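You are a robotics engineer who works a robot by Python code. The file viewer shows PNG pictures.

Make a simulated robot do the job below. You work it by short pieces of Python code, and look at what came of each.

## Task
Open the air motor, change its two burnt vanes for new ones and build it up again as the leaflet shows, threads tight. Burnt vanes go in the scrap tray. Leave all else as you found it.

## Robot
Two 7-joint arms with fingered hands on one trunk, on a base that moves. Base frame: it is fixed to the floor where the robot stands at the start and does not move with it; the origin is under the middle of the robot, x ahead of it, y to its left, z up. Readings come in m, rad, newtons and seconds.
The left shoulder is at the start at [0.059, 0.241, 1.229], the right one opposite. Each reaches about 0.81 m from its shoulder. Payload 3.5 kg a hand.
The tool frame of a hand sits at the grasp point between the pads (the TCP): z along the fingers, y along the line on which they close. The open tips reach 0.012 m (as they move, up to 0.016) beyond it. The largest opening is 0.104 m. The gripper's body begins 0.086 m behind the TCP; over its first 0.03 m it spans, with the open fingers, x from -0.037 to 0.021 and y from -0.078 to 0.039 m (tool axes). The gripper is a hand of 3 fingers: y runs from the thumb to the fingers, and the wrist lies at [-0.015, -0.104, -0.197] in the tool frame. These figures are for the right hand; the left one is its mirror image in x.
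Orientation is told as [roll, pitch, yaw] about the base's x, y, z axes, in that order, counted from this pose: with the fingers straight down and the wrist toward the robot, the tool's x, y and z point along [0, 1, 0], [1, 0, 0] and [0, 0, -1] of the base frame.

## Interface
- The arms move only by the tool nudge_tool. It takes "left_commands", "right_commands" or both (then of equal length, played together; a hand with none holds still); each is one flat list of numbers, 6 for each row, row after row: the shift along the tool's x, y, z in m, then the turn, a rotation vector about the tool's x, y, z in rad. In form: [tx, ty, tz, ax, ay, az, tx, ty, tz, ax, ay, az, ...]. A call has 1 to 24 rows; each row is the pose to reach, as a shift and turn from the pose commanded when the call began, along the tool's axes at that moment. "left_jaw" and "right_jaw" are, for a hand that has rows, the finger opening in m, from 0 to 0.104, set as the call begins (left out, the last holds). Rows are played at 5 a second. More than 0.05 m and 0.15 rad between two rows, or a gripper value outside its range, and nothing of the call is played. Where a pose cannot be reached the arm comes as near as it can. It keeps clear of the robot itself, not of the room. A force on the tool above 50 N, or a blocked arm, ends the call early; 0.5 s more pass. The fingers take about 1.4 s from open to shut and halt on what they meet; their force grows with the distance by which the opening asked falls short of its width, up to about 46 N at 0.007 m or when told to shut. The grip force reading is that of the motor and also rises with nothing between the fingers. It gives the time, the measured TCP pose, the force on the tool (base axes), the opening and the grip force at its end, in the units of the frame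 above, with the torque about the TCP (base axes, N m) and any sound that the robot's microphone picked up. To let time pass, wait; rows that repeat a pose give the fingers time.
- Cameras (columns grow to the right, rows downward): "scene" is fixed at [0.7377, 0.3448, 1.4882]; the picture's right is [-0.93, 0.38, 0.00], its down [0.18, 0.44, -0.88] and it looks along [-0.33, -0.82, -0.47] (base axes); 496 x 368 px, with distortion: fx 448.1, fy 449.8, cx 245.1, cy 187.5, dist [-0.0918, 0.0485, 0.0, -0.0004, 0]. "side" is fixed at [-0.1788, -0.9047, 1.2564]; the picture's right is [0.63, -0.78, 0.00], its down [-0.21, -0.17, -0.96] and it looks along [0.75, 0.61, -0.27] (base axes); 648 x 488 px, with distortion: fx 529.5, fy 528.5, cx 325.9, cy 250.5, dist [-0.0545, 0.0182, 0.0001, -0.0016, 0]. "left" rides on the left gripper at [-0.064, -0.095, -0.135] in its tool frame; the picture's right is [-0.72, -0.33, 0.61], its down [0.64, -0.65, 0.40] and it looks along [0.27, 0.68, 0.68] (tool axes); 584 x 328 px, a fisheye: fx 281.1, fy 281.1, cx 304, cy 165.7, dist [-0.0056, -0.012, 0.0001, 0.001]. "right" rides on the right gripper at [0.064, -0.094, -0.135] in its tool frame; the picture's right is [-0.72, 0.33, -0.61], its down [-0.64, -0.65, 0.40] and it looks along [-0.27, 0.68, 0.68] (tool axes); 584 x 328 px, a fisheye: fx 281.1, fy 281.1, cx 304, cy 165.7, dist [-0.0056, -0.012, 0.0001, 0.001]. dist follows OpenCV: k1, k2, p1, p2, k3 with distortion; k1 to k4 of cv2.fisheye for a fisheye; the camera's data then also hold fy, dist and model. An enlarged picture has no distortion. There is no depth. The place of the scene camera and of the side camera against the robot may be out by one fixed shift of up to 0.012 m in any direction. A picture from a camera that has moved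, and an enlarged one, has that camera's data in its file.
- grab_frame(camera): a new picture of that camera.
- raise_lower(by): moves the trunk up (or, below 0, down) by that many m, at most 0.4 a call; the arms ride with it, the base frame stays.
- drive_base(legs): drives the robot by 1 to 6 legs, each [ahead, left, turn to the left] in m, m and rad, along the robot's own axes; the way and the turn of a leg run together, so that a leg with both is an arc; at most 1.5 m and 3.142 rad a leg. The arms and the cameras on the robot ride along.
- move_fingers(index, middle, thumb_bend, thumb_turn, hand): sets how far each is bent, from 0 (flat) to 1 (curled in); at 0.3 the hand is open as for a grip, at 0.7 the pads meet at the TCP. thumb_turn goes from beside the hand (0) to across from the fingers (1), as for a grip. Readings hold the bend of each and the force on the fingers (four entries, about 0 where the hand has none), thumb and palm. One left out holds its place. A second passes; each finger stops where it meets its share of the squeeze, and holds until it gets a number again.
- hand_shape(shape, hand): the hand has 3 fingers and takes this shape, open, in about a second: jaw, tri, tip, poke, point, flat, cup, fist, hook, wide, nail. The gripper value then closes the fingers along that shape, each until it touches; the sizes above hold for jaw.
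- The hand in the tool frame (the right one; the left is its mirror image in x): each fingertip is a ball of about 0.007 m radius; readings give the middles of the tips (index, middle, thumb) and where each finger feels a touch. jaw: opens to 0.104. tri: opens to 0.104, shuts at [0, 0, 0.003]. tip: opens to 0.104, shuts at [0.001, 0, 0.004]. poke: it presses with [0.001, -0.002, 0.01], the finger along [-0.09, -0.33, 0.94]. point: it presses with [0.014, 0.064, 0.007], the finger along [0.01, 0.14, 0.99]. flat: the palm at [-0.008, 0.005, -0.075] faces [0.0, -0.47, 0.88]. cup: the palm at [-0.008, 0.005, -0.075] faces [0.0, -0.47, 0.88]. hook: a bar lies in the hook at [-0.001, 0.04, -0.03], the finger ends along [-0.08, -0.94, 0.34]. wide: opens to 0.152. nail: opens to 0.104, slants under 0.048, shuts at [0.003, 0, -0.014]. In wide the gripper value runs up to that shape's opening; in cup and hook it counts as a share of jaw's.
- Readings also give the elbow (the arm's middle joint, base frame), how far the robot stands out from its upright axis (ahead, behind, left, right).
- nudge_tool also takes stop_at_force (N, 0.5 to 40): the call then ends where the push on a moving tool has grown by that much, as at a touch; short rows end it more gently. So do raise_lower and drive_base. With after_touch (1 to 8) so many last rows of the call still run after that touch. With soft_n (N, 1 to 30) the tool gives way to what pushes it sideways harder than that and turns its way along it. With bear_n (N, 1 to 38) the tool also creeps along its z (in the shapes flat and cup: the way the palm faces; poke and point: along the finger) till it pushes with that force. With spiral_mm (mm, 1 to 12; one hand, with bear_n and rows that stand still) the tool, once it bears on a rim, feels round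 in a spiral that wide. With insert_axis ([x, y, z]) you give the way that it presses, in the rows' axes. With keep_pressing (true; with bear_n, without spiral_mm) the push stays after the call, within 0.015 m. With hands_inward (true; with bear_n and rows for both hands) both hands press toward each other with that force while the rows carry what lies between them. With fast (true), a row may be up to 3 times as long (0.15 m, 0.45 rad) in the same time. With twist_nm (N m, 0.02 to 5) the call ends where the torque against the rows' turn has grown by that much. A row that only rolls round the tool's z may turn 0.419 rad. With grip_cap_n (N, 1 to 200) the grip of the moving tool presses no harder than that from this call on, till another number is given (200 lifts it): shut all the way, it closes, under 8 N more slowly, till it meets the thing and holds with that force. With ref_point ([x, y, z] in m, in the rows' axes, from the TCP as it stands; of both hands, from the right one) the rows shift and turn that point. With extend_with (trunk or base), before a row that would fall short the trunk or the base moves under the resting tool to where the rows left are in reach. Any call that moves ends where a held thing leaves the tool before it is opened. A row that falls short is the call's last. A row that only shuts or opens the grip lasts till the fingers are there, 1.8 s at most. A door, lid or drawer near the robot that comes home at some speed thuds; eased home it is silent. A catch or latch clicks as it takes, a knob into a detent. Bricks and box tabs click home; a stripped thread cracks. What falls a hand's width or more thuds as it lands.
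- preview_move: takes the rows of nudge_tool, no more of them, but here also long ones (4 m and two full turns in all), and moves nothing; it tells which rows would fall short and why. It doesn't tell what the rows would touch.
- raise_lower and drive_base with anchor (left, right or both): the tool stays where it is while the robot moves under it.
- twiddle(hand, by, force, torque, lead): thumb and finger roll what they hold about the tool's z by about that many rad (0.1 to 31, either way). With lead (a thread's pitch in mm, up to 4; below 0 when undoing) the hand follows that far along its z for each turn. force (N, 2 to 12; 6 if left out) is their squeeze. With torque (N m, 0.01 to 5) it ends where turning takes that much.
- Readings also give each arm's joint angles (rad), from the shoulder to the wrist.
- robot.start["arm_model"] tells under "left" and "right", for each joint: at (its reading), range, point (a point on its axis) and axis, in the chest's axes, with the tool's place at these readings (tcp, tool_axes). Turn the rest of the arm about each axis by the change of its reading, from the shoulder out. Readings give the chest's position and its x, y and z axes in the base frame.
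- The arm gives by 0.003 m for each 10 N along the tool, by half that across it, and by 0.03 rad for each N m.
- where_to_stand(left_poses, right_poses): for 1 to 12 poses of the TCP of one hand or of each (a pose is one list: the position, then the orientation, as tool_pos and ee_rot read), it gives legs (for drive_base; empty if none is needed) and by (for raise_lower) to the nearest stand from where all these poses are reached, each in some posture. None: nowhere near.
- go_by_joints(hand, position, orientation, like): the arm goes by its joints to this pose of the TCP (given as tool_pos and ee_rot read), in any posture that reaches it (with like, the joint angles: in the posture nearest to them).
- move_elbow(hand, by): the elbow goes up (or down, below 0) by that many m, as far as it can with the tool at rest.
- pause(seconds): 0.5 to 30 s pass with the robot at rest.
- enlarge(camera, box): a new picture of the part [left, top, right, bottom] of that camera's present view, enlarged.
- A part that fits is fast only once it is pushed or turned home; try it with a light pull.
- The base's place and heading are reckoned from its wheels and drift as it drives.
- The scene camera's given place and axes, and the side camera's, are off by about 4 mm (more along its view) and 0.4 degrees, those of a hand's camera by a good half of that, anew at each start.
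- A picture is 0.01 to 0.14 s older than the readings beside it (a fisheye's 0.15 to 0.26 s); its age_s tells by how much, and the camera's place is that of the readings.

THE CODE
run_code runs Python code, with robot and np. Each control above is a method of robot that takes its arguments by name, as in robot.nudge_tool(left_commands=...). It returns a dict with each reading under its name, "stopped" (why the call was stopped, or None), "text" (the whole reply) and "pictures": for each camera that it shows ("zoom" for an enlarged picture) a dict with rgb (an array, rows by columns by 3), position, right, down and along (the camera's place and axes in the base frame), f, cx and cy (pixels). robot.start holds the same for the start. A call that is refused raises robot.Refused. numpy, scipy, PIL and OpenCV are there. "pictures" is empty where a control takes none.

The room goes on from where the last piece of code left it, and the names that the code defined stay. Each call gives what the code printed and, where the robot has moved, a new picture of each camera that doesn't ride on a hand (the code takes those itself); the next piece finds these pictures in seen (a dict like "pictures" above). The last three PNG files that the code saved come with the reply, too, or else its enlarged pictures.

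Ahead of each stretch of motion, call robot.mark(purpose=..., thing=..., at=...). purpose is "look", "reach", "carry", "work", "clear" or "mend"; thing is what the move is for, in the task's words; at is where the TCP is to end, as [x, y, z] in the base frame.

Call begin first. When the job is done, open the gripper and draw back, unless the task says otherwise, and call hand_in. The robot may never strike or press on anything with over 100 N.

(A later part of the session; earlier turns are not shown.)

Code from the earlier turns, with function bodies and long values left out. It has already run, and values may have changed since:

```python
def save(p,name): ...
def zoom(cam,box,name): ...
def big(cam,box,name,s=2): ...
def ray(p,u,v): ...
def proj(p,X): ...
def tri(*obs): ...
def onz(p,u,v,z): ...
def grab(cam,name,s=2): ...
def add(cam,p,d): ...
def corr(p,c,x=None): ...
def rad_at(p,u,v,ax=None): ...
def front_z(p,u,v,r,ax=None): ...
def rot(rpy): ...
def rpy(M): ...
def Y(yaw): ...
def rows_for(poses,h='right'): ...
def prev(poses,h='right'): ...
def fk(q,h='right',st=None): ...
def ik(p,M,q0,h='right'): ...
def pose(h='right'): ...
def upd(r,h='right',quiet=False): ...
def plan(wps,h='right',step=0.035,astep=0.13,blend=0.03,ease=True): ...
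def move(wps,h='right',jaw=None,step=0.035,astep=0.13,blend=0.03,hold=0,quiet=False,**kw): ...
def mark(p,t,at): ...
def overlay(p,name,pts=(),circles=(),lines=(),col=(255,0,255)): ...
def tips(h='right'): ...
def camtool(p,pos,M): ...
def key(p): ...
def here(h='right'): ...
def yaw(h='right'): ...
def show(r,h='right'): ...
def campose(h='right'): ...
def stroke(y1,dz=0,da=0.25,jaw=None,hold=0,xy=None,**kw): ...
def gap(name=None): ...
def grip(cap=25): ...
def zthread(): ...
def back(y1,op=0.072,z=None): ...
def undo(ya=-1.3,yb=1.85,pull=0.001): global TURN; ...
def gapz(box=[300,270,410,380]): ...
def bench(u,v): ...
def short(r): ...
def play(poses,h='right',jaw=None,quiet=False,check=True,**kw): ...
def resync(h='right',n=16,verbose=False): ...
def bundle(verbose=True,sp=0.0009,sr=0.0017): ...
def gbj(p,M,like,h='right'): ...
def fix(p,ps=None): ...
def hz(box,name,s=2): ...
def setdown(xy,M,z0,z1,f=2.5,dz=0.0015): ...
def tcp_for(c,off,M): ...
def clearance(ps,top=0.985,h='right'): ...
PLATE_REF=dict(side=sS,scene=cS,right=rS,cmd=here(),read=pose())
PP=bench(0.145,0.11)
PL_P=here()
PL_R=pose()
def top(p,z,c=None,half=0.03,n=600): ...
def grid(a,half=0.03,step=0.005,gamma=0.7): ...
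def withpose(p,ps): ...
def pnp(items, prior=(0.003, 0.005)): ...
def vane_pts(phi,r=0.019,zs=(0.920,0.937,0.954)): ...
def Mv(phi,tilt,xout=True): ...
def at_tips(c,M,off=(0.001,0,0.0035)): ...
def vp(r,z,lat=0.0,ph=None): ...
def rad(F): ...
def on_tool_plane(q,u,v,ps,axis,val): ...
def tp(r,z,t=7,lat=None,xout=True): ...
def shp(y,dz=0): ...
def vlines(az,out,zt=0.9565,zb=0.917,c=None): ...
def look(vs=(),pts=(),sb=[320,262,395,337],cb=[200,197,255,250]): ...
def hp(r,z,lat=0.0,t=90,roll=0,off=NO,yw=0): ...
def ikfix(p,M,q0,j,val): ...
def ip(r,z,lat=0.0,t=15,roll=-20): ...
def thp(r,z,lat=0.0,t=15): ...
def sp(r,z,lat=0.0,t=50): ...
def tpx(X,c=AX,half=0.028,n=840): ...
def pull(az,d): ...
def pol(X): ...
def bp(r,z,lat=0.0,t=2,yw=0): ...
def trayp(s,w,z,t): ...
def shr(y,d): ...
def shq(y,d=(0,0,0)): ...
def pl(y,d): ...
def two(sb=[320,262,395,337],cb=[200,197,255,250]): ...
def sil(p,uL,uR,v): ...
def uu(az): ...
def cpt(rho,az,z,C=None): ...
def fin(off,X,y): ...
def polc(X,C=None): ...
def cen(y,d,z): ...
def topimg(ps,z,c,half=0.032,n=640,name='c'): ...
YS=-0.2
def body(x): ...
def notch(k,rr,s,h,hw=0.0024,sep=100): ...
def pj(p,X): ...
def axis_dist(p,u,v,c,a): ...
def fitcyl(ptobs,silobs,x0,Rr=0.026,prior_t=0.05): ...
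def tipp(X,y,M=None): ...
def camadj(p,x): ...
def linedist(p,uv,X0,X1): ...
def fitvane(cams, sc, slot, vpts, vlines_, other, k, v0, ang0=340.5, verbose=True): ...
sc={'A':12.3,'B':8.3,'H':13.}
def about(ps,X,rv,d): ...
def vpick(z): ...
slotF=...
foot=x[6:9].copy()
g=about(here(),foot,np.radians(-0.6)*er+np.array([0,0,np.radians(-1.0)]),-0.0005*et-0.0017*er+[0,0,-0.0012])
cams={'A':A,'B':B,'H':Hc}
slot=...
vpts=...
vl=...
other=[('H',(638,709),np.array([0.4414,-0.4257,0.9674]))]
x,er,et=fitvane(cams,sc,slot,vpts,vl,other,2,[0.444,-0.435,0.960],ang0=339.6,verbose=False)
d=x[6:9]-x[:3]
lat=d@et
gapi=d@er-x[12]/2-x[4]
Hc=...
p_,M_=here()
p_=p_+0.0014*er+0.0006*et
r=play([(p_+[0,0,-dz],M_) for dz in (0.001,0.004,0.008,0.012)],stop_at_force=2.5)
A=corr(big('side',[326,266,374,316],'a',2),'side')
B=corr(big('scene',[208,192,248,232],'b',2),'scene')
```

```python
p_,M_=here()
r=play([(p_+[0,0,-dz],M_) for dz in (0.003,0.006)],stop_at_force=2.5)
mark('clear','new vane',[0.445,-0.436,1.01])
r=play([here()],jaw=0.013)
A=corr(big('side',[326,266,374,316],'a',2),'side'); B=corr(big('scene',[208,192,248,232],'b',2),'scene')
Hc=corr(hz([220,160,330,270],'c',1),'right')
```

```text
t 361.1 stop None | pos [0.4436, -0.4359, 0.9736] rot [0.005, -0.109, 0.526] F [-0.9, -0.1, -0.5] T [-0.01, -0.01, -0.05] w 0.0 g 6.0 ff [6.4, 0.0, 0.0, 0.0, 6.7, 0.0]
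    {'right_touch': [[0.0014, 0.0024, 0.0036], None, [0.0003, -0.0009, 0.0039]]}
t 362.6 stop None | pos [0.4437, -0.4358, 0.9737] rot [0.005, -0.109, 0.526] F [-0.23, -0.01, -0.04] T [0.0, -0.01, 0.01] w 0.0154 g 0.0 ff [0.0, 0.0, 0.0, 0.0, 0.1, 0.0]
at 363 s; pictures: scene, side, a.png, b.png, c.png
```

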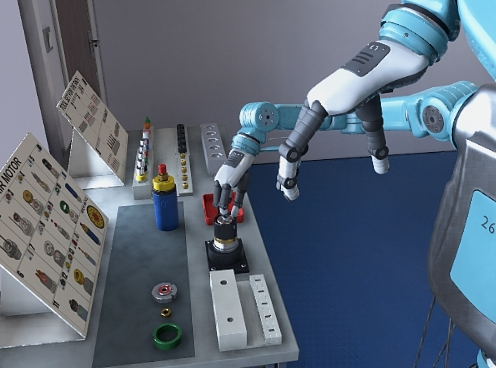

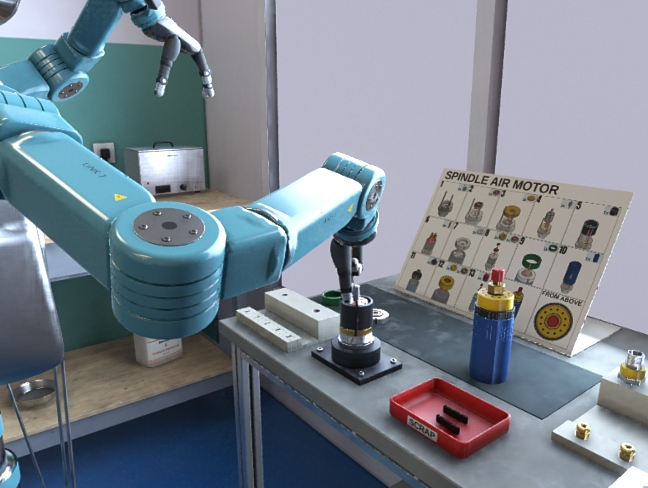

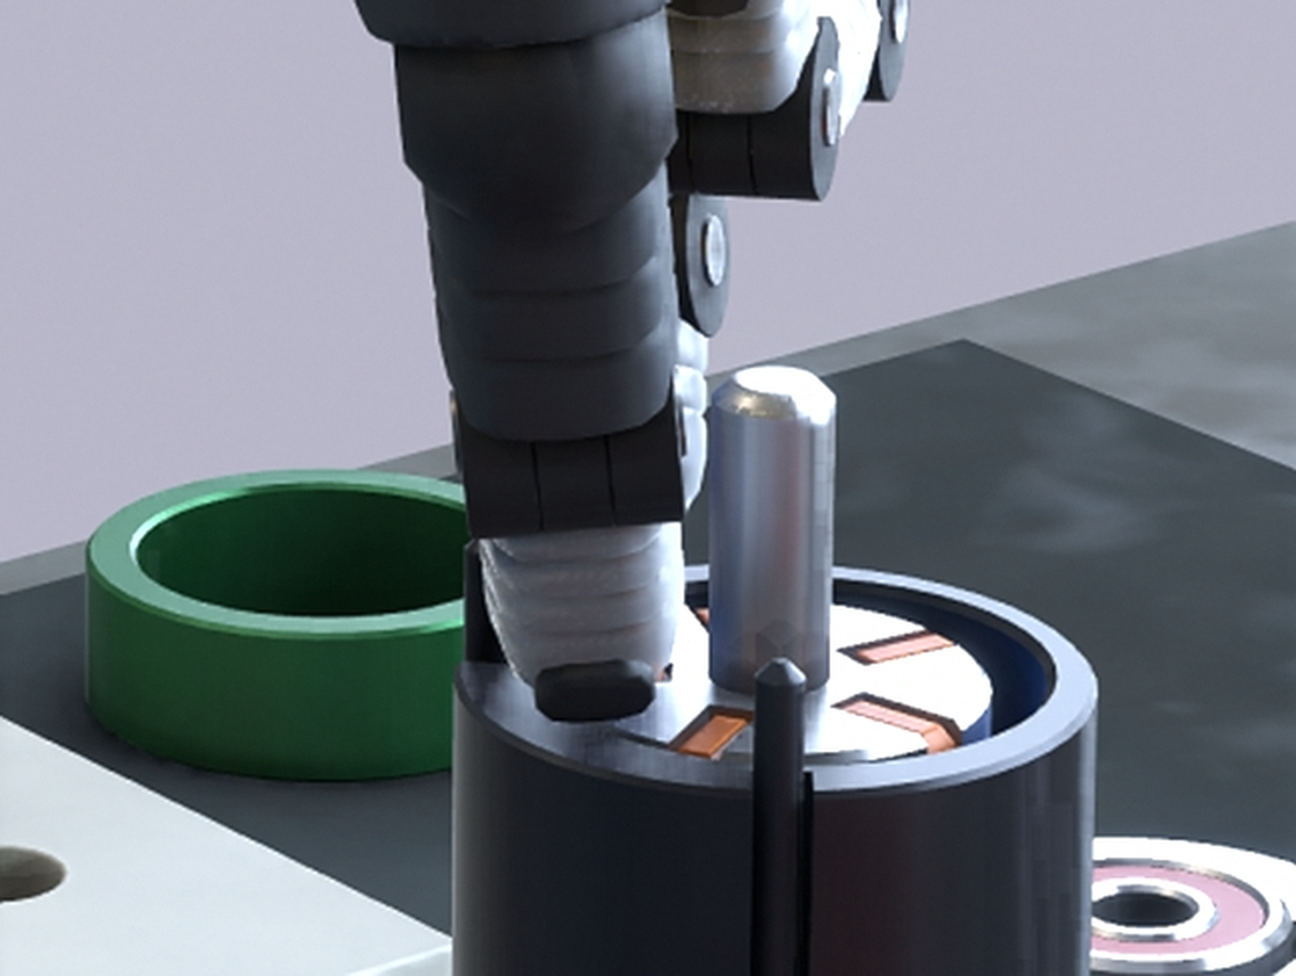

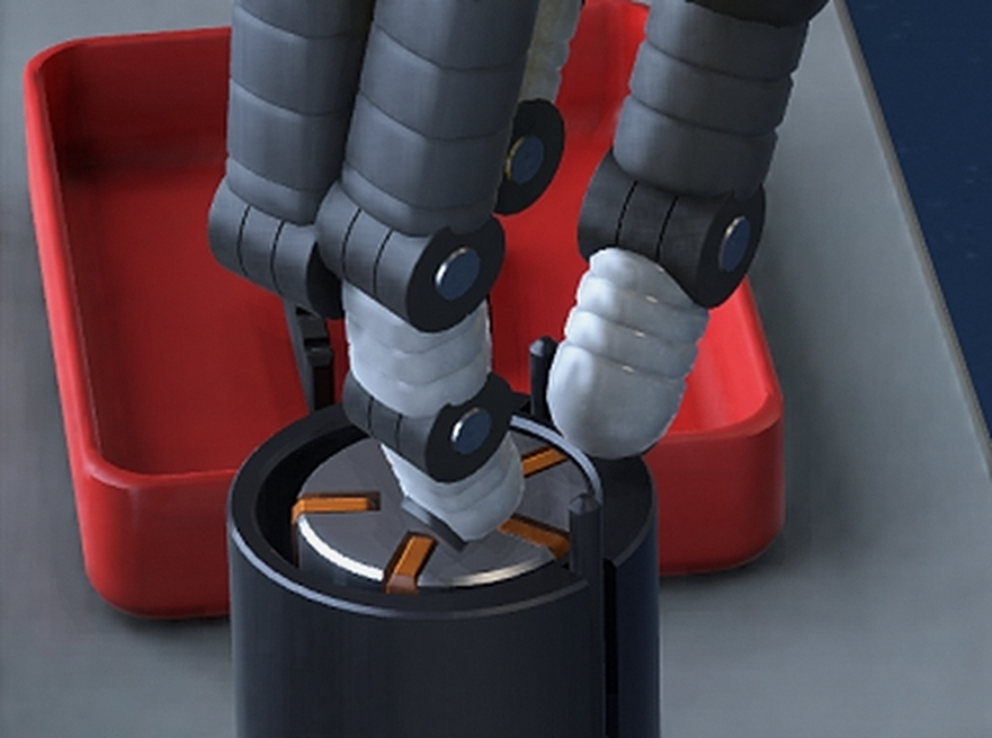

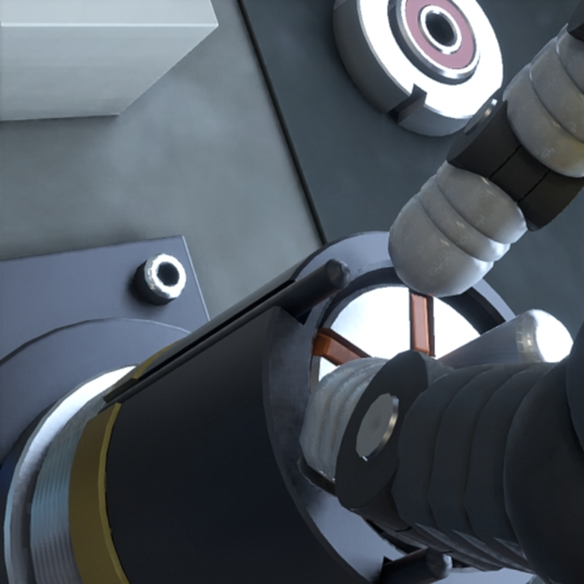

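```python
p_,M_=here()
wps=[(p_+[-0.0005,0.0008,0.036],M_),([0.49,-0.415,1.015],rot([0,-0.04,0.25])),([0.56,-0.39,0.985],Y(-0.05))]
mark('reach','rear end plate',list(PL_P[0]))
r=move(wps,blend=0.012)
A=corr(big('side',[338,282,396,326],'a',2),'side'); B=corr(big('scene',[210,206,240,230],'b',2),'scene')
B2=corr(big('scene',[146,278,182,306],'c',2),'scene')
print(PL_P,PP)
```

```text
t 364.6 stop None | pos [0.5599, -0.3916, 0.9882] rot [0.0, 0.004, -0.05] F [0.1, 0.3, -0.5] T [0.03, -0.01, -0.01] w 0.0154 g 0.0 ff [0.1, 0.0, 0.0, 0.0, 0.1, 0.1]
(array([ 0.6187, -0.3732,  0.8651]), array([[ 0.1987,  0.9801,  0.    ],
       [ 0.9801, -0.1987,  0.    ],
       [ 0.    ,  0.    , -1.    ]])) [ 0.6187 -0.3732]
at 365 s; pictures: scene, side, a.png, b.png, c.png
```

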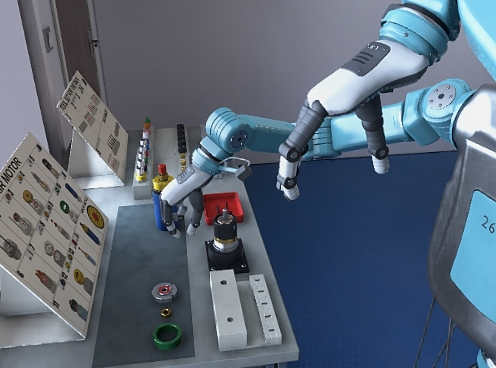

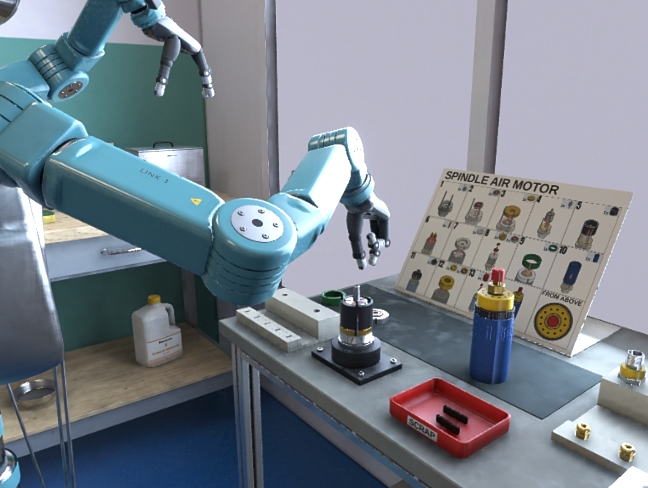

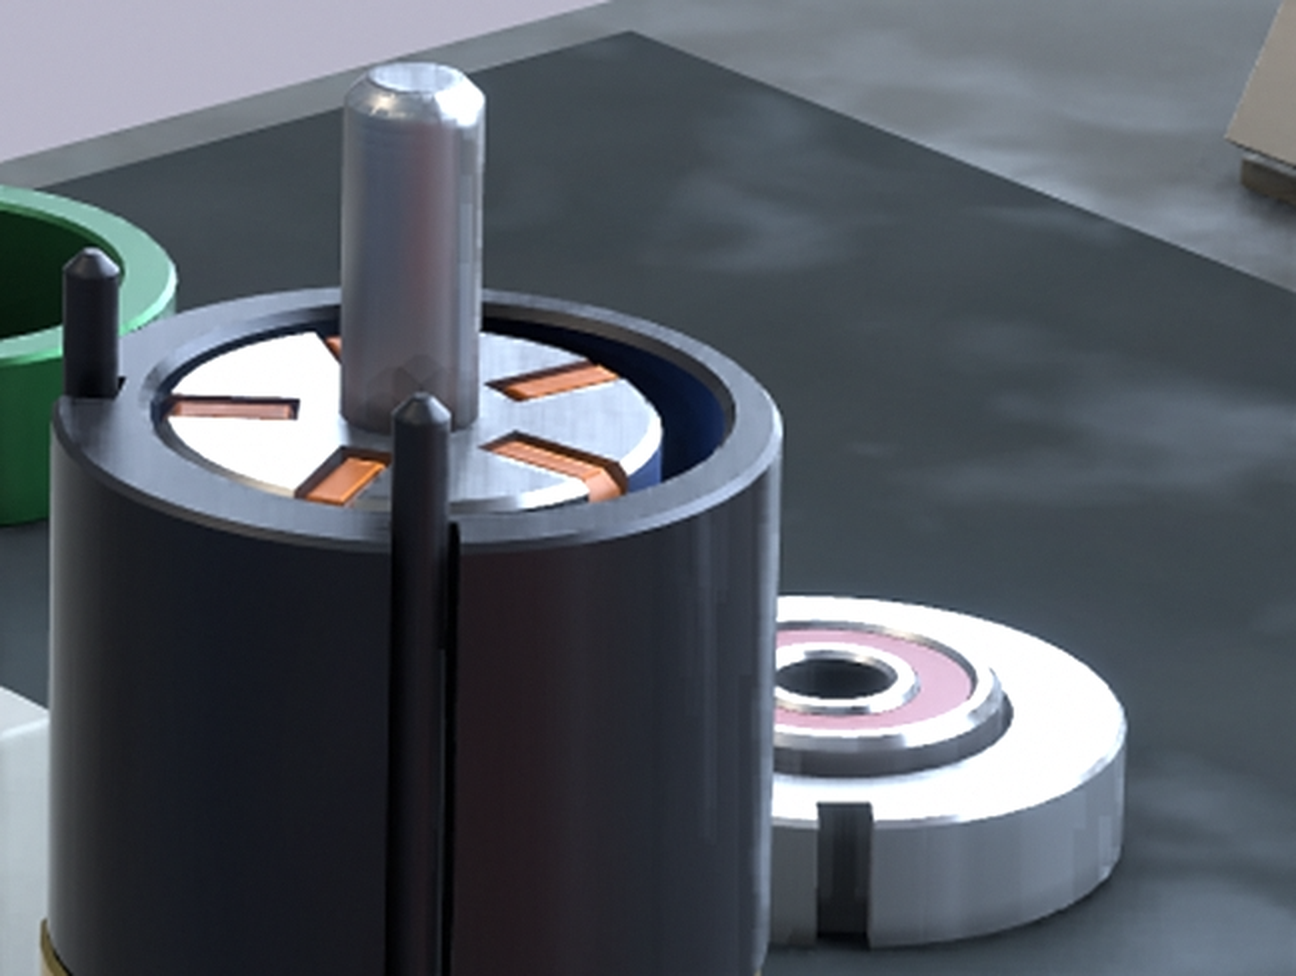

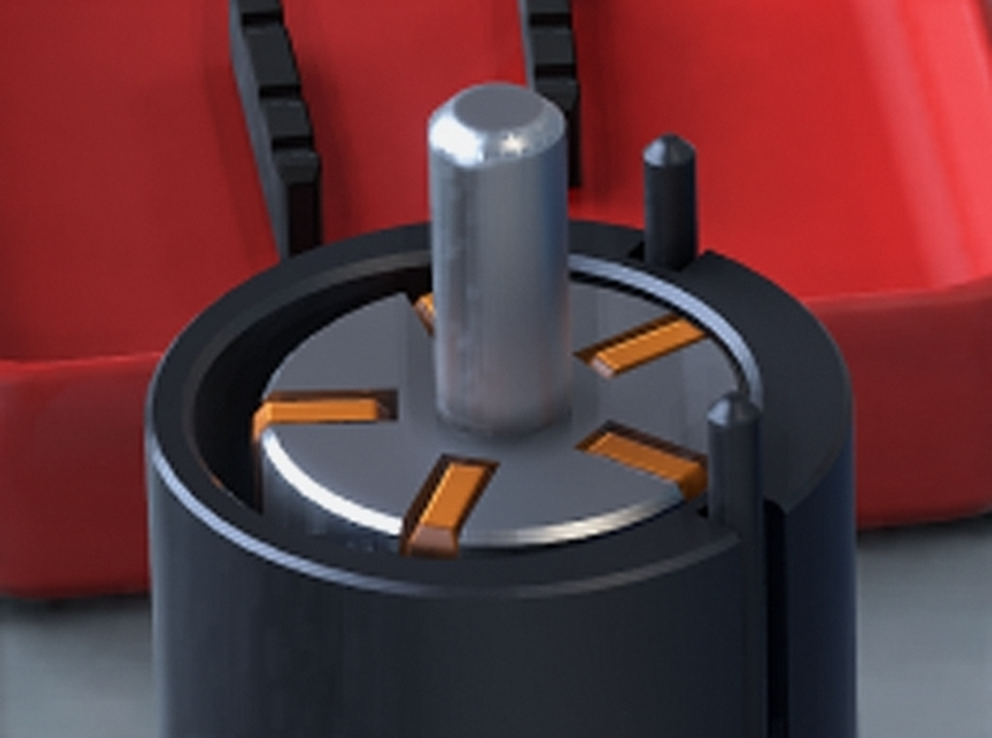

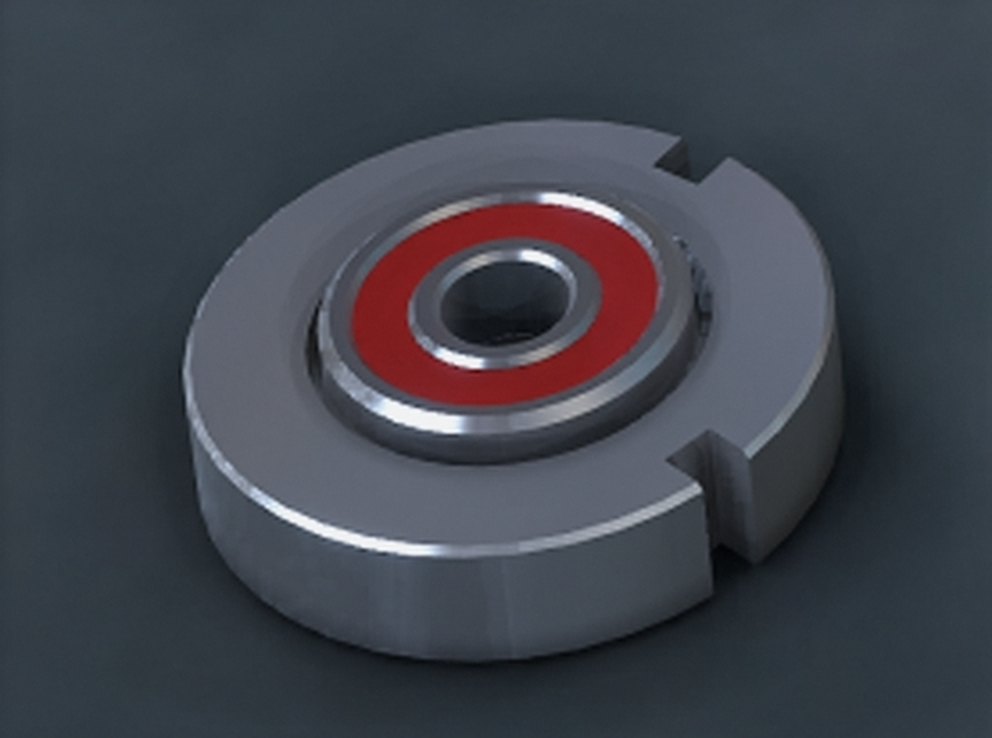

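```python
HPl=0.0115
ptobs=[(A,(818,803),notch(1,0.0215,-1,HPl),11),(A,(872,803),notch(1,0.0215,1,HPl),11),(A,(815,948),notch(1,0.026,-1,0),11),(A,(869,948),notch(1,0.026,1,0),11),
 (B2,(667,460),notch(0,0.0215,-1,HPl),12.5),(B2,(708,430),notch(0,0.0215,1,HPl),12.5),(B2,(713,595),notch(0,0.026,-1,0),12.5),(B2,(757,565),notch(0,0.026,1,0),12.5),
 (B2,(654,166),notch(1,0.0215,1,HPl),12.5),(B2,(697,184),notch(1,0.0215,-1,HPl),12.5)]
silobs=[(A,1126,760),(B2,186,420),(B2,840,360)]
x,fn=fitcyl(ptobs,silobs,[0.618,-0.374,0.85,0,0,np.radians(118)],prior_t=0.005); print(fn.round(2))
print('bearing centre',tri((A,838,676),(B2,505,302)))
print('shaft',tri((A,414,77),(B,497,107)),'pins',tri((A,93,250),(B,737,393)),tri((A,421,395),(B,670,137)))
print(PLATE_REF['cmd'],PLATE_REF['read'],PL_R)
```

```text
centre [ 0.616  -0.3744  0.8511] tilt deg [-0.13  0.13] theta 117.63 rms mm 0.12
[-0.26  0.07 -0.09  0.13 -0.01 -0.01  0.17  0.05 -0.24  0.09  0.11 -0.05 -0.04  0.01  0.04 -0.16 -0.23 -0.14  0.03 -0.03  0.19  0.07  0.11 -0.04
  0.05]
bearing centre (array([ 0.6163, -0.3748,  0.8654]), [0.0005, 0.0005])
shaft (array([ 0.4514, -0.4466,  0.9824]), [0.0, 0.0]) pins (array([ 0.4409, -0.426 ,  0.9675]), [0.0001, 0.0001]) (array([ 0.4327, -0.461 ,  0.9674]), [0.0, 0.0])
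(array([ 0.4535, -0.4461,  1.008 ]), array([[ 0.1987,  0.9801,  0.    ],
       [ 0.9801, -0.1987,  0.    ],
       [ 0.    ,  0.    , -1.    ]])) (array([ 0.4543, -0.447 ,  1.0085]), array([[ 0.1987,  0.9801,  0.0012],
       [ 0.9801, -0.1987,  0.0008],
       [ 0.001 ,  0.001 , -1.    ]])) (array([ 0.618 , -0.3725,  0.8645]), array([[ 0.1987,  0.9801,  0.0012],
       [ 0.9801, -0.1987,  0.0008],
       [ 0.001 ,  0.001 , -1.    ]]))
at 365 s; pictures: none, as the robot has not moved
```

```python
pl0=np.array([0.6175,-0.3735])
r=upd(robot.hand_shape(shape='jaw',hand='right'))
r=move([([0.61,-0.376,0.935],Y(-0.18)),([pl0[0],pl0[1],0.905],Y(YS)),([pl0[0],pl0[1],0.878],Y(YS))],jaw=0.066,blend=0.015)
r=play([([pl0[0],pl0[1],z],Y(YS)) for z in (0.872,0.868,0.865)],stop_at_force=2.5)
A=corr(big('side',[352,280,412,335],'a',2),'side'); B=corr(big('scene',[130,255,195,315],'b',2),'scene')
print(tips())
```

```text
t 365.5 stop None | pos [0.5597, -0.3916, 0.9879] rot [0.0, 0.004, -0.048] F [-0.1, 0.5, 0.4] T [-0.02, 0.01, -0.01] w 0.0951 g 0.1 ff [0.1, 0.1, 0.1, 0.1, 0.0, 0.0]
t 367.0 stop None | pos [0.6172, -0.3734, 0.878] rot [0.0, 0.001, -0.202] F [0.1, -0.6, 0.2] T [0.03, -0.04, -0.01] w 0.0658 g 0.0 ff [0.0, 0.1, 0.1, 0.1, 0.0, 0.0]
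t 368.1 stop None | pos [0.6169, -0.3727, 0.8645] rot [0.0, 0.0, -0.204] F [0.5, 0.3, 0.8] T [0.0, -0.03, -0.03] w 0.0659 g 0.0 ff [0.1, 0.5, 0.0, 0.0, 0.1, 0.0]
    {'right_touch': [None, [-0.0074, 0.0399, 0.012], None]}
[[ 0.6575 -0.3752  0.8603]
 [ 0.6542 -0.3915  0.8606]
 [ 0.5766 -0.3647  0.861 ]]
at 368 s; pictures: scene, side, a.png, b.png
```

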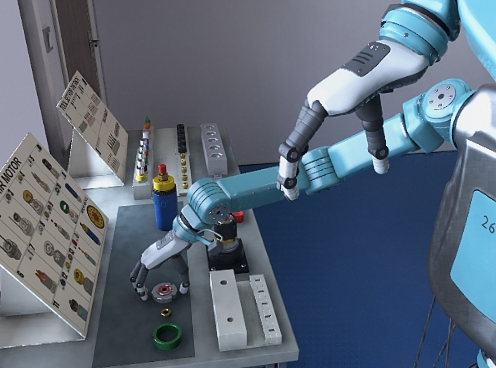

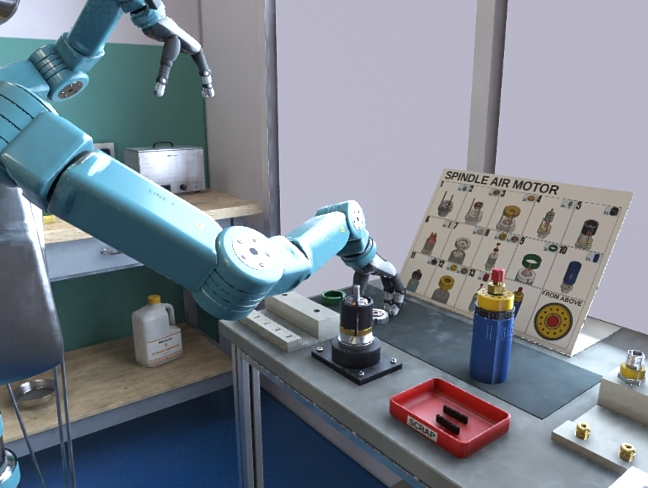

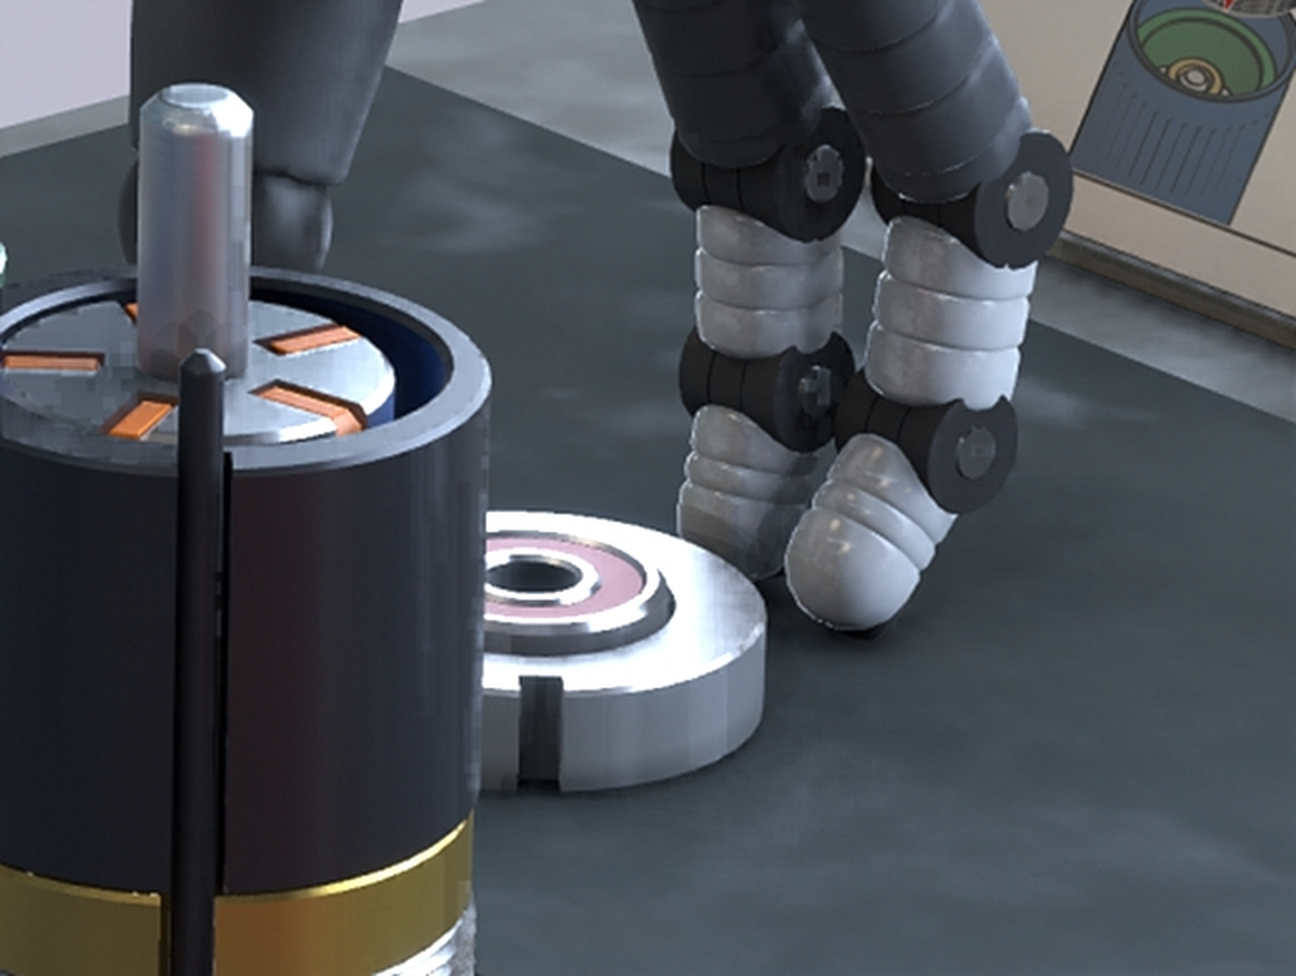

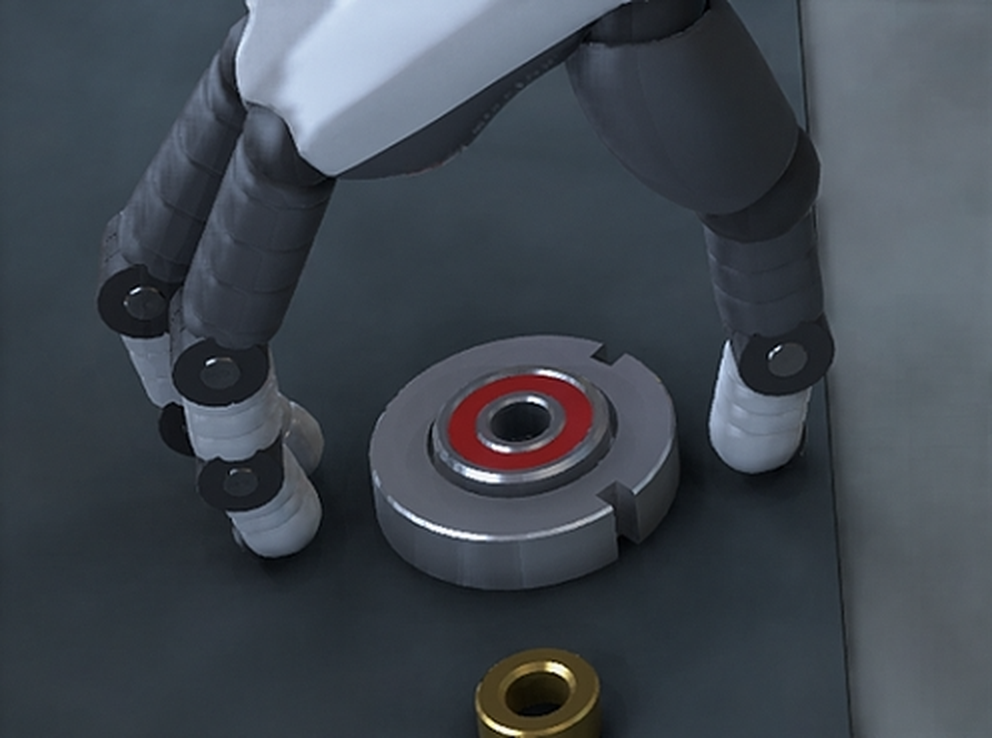

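```python
r=play([here()]*4,jaw=0,grip_cap_n=10)
B=corr(big('scene',[130,255,195,315],'b',2),'scene')
```

```text
t 369.8 stop None | pos [0.6167, -0.3728, 0.8646] rot [0.0, 0.0, -0.202] F [0.09, 0.07, 0.66] T [0.0, 0.01, 0.03] w 0.0442 g 10.3 ff [6.2, 3.4, 0.1, 0.0, 9.4, 0.0]
    {'right_touch': [[0.0054, 0.024, 0.0044], [-0.0087, 0.0242, 0.0038], [0.0004, -0.0256, 0.0033]]}
at 370 s; pictures: scene, side, b.png
```

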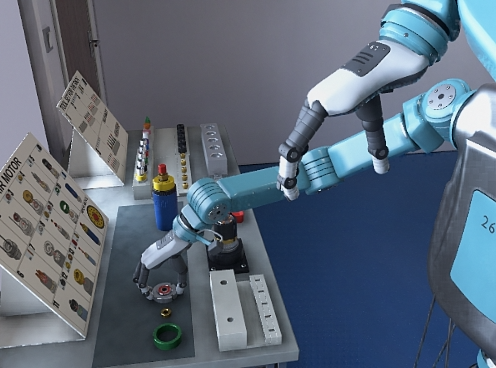

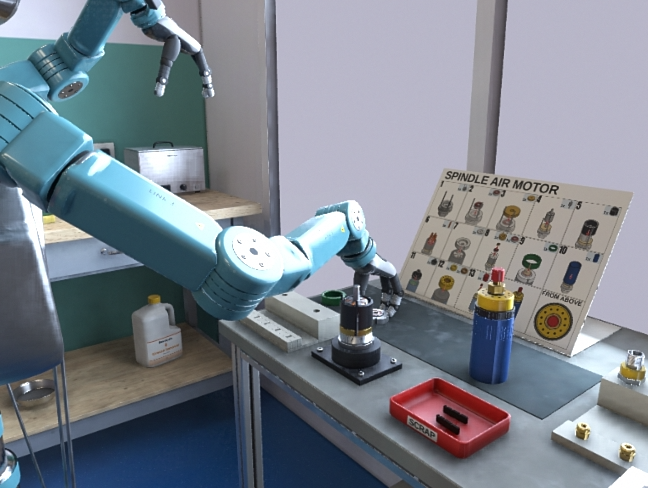

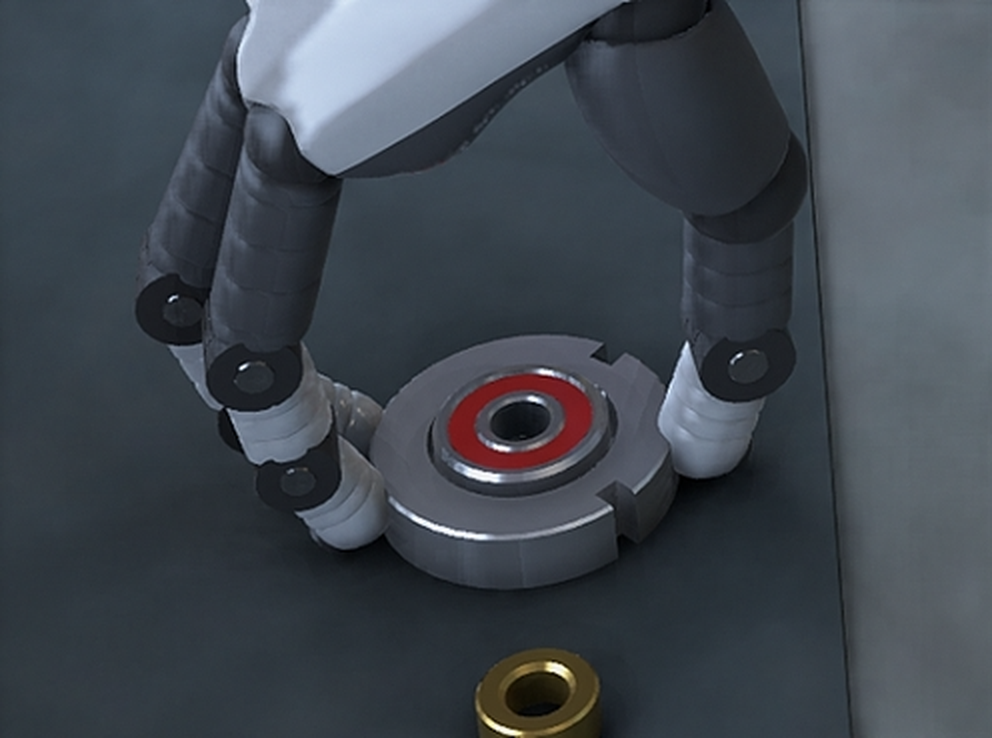

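```python
YP_=YS-0.014
tgt=np.array([0.4533,-0.4456])
mark('carry','rear end plate',[tgt[0],tgt[1],0.9705])
r=play([([pl0[0],pl0[1],z],Y(YS)) for z in (0.870,0.880)])
wps=[([pl0[0]-0.002,pl0[1]-0.001,0.915],Y(YS)),([0.585,-0.39,0.98],Y(YS)),([0.525,-0.418,1.014],Y(YP_)),([tgt[0],tgt[1],1.014],Y(YP_)),([tgt[0],tgt[1],0.9995],Y(YP_))]
r=move(wps,blend=0.014)
A=corr(big('side',[330,262,385,317],'a',2),'side'); B=corr(big('scene',[203,190,248,235],'b',2),'scene')
Hc=corr(hz([220,110,360,250],'c',2),'right')
```

```text
t 370.5 stop None | pos [0.6164, -0.3727, 0.8776] rot [0.0, 0.0, -0.204] F [0.2, 0.1, 0.0] T [0.01, 0.0, -0.02] w 0.0434 g 9.9 ff [6.0, 3.8, 0.0, 0.0, 9.6, 0.1]
    {'right_touch': [[0.0038, 0.0241, 0.0033], [-0.0088, 0.0239, 0.0038], [0.0004, -0.0258, 0.0034]]}
t 373.6 stop None | pos [0.4541, -0.4426, 0.999] rot [0.0, -0.002, -0.213] F [-0.2, -0.6, -0.5] T [0.0, 0.0, 0.03] w 0.0439 g 10.2 ff [6.9, 3.7, 0.0, 0.0, 9.9, 0.0]
    {'right_touch': [[0.0043, 0.0236, 0.0045], [-0.0083, 0.0248, 0.0039], [-0.0007, -0.0264, 0.0029]]}
at 374 s; pictures: scene, side, a.png, b.png, c.png
```

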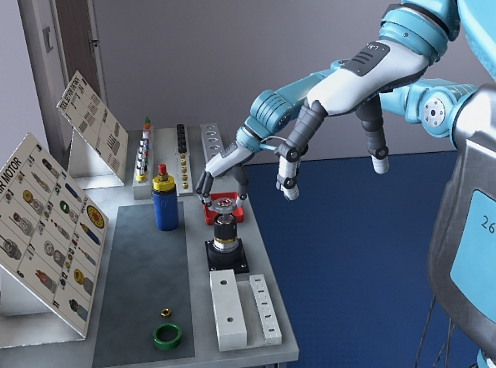

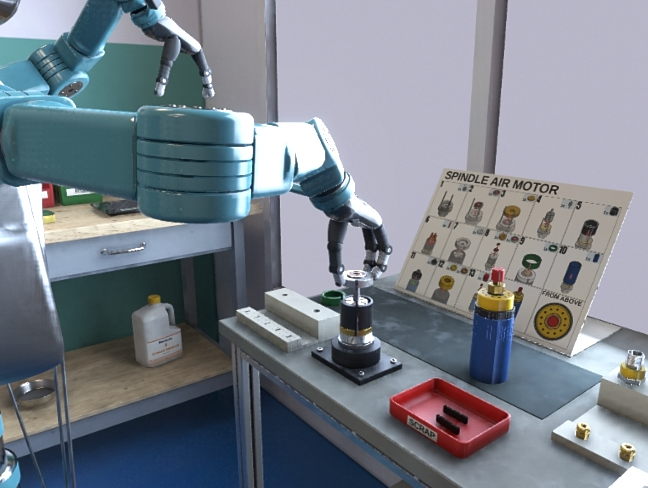

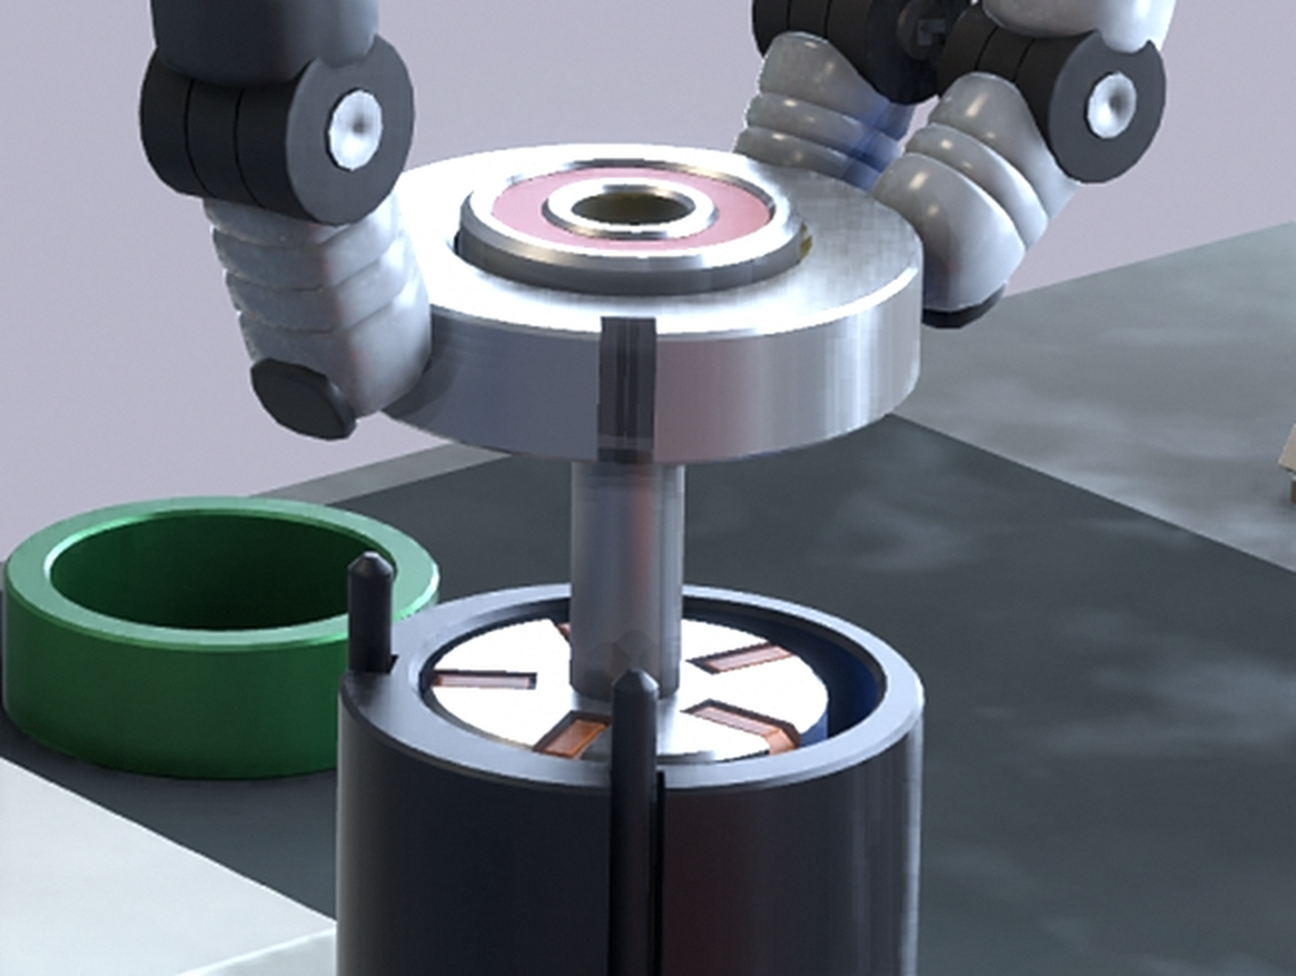

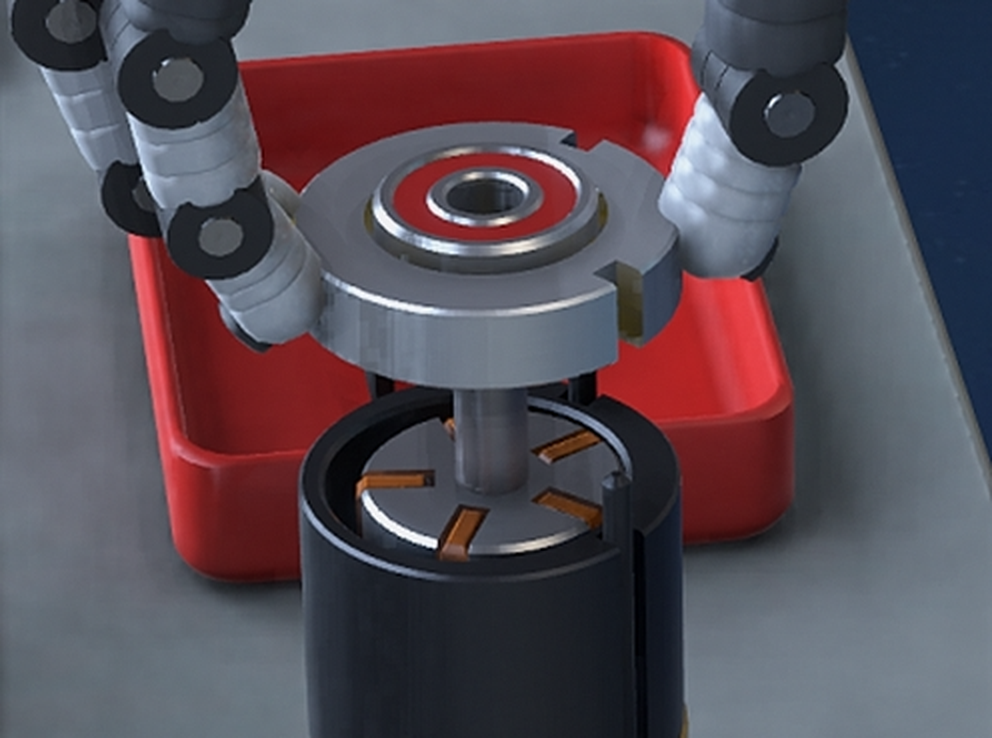

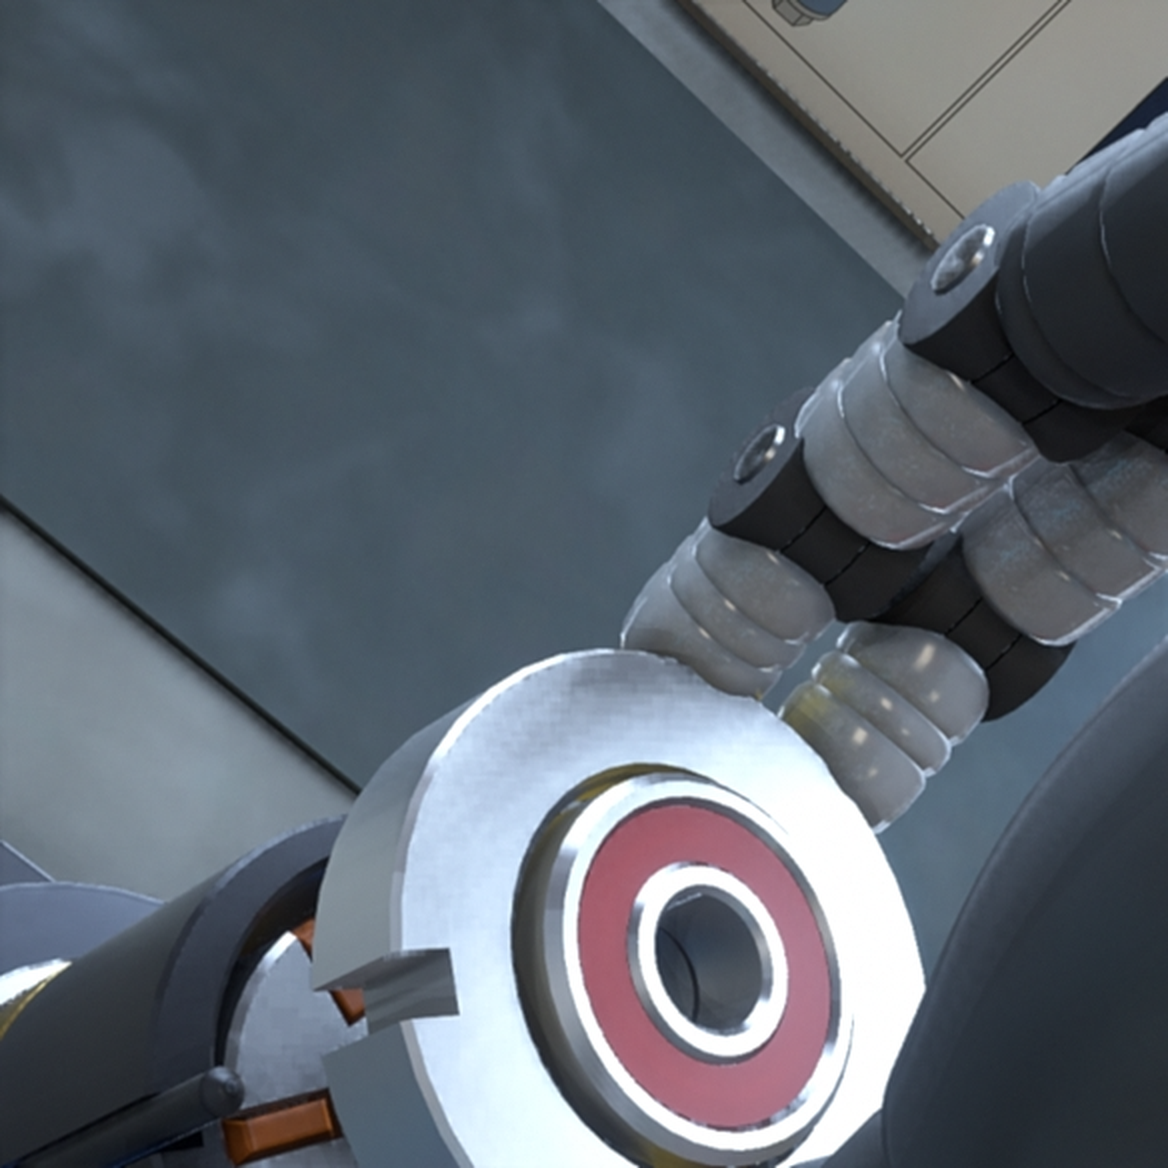

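```python
ptobs=[(A,(601,317),notch(1,0.0215,-1,HPl),11),(A,(656,317),notch(1,0.0215,1,HPl),11),(A,(598,462),notch(1,0.026,-1,0),11),(A,(654,462),notch(1,0.026,1,0),11),
 (B,(592,272),notch(0,0.0215,-1,HPl),7.3),(B,(616,260),notch(0,0.0215,1,HPl),7.3),(B,(618,361),notch(0,0.026,-1,0),7.3),(B,(644,345),notch(0,0.026,1,0),7.3),
 (B,(559,141),notch(1,0.0215,1,HPl),7.3),(B,(586,151),notch(1,0.0215,-1,HPl),7.3)]
silobs=[(A,921,300),(B,682,280)]
x,fn=fitcyl(ptobs,silobs,[0.452,-0.446,0.987,0,0,np.radians(117)],prior_t=0.03); print(fn.round(2))
bc,e=tri((A,632,207),(B,485,194)); print('bearing top centre',bc,e)
c,Rm=body(x)
for k in (0,1): print('notch centre',(c+Rm@notch(k,0.0238,0,0)).round(4))
```

```text
centre [ 0.4516 -0.4457  0.9874] tilt deg [0.94 0.04] theta 116.41 rms mm 0.118
[ 0.06 -0.07  0.15  0.09 -0.01 -0.18 -0.   -0.03  0.02  0.17  0.12 -0.08  0.05 -0.17 -0.15  0.09 -0.07  0.19  0.31  0.02 -0.09 -0.01  0.05  0.  ]
bearing top centre [ 0.4515 -0.4463  1.0017] [0.0, 0.0]
notch centre [ 0.441  -0.4244  0.9877]
notch centre [ 0.4325 -0.4598  0.9871]
at 374 s; pictures: none, as the robot has not moved
```

```python
g=about(here(),x[:3],[np.radians(-0.8),0,np.radians(0.3)],[-0.0001,-0.0009,0])
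p_,M_=g
r=play([(p_+[0,0,-dz],M_) for dz in (0.002,0.005,0.008,0.011,0.014,0.017)],stop_at_force=3.5)
A=corr(big('side',[330,268,385,323],'a',2),'side'); B=corr(big('scene',[203,195,248,240],'b',2),'scene')
```

```text
t 375.3 stop None | pos [0.454, -0.4449, 0.9834] rot [-0.013, -0.001, -0.211] F [-0.1, 1.3, -0.9] T [0.01, 0.03, -0.04] w 0.0441 g 10.0 ff [6.8, 3.7, 0.0, 0.1, 10.0, 0.0]
    {'right_touch': [[0.0047, 0.0247, 0.0038], [-0.0096, 0.0241, 0.0039], [0.0002, -0.0263, 0.0034]]}
at 375 s; pictures: scene, side, a.png, b.png
```

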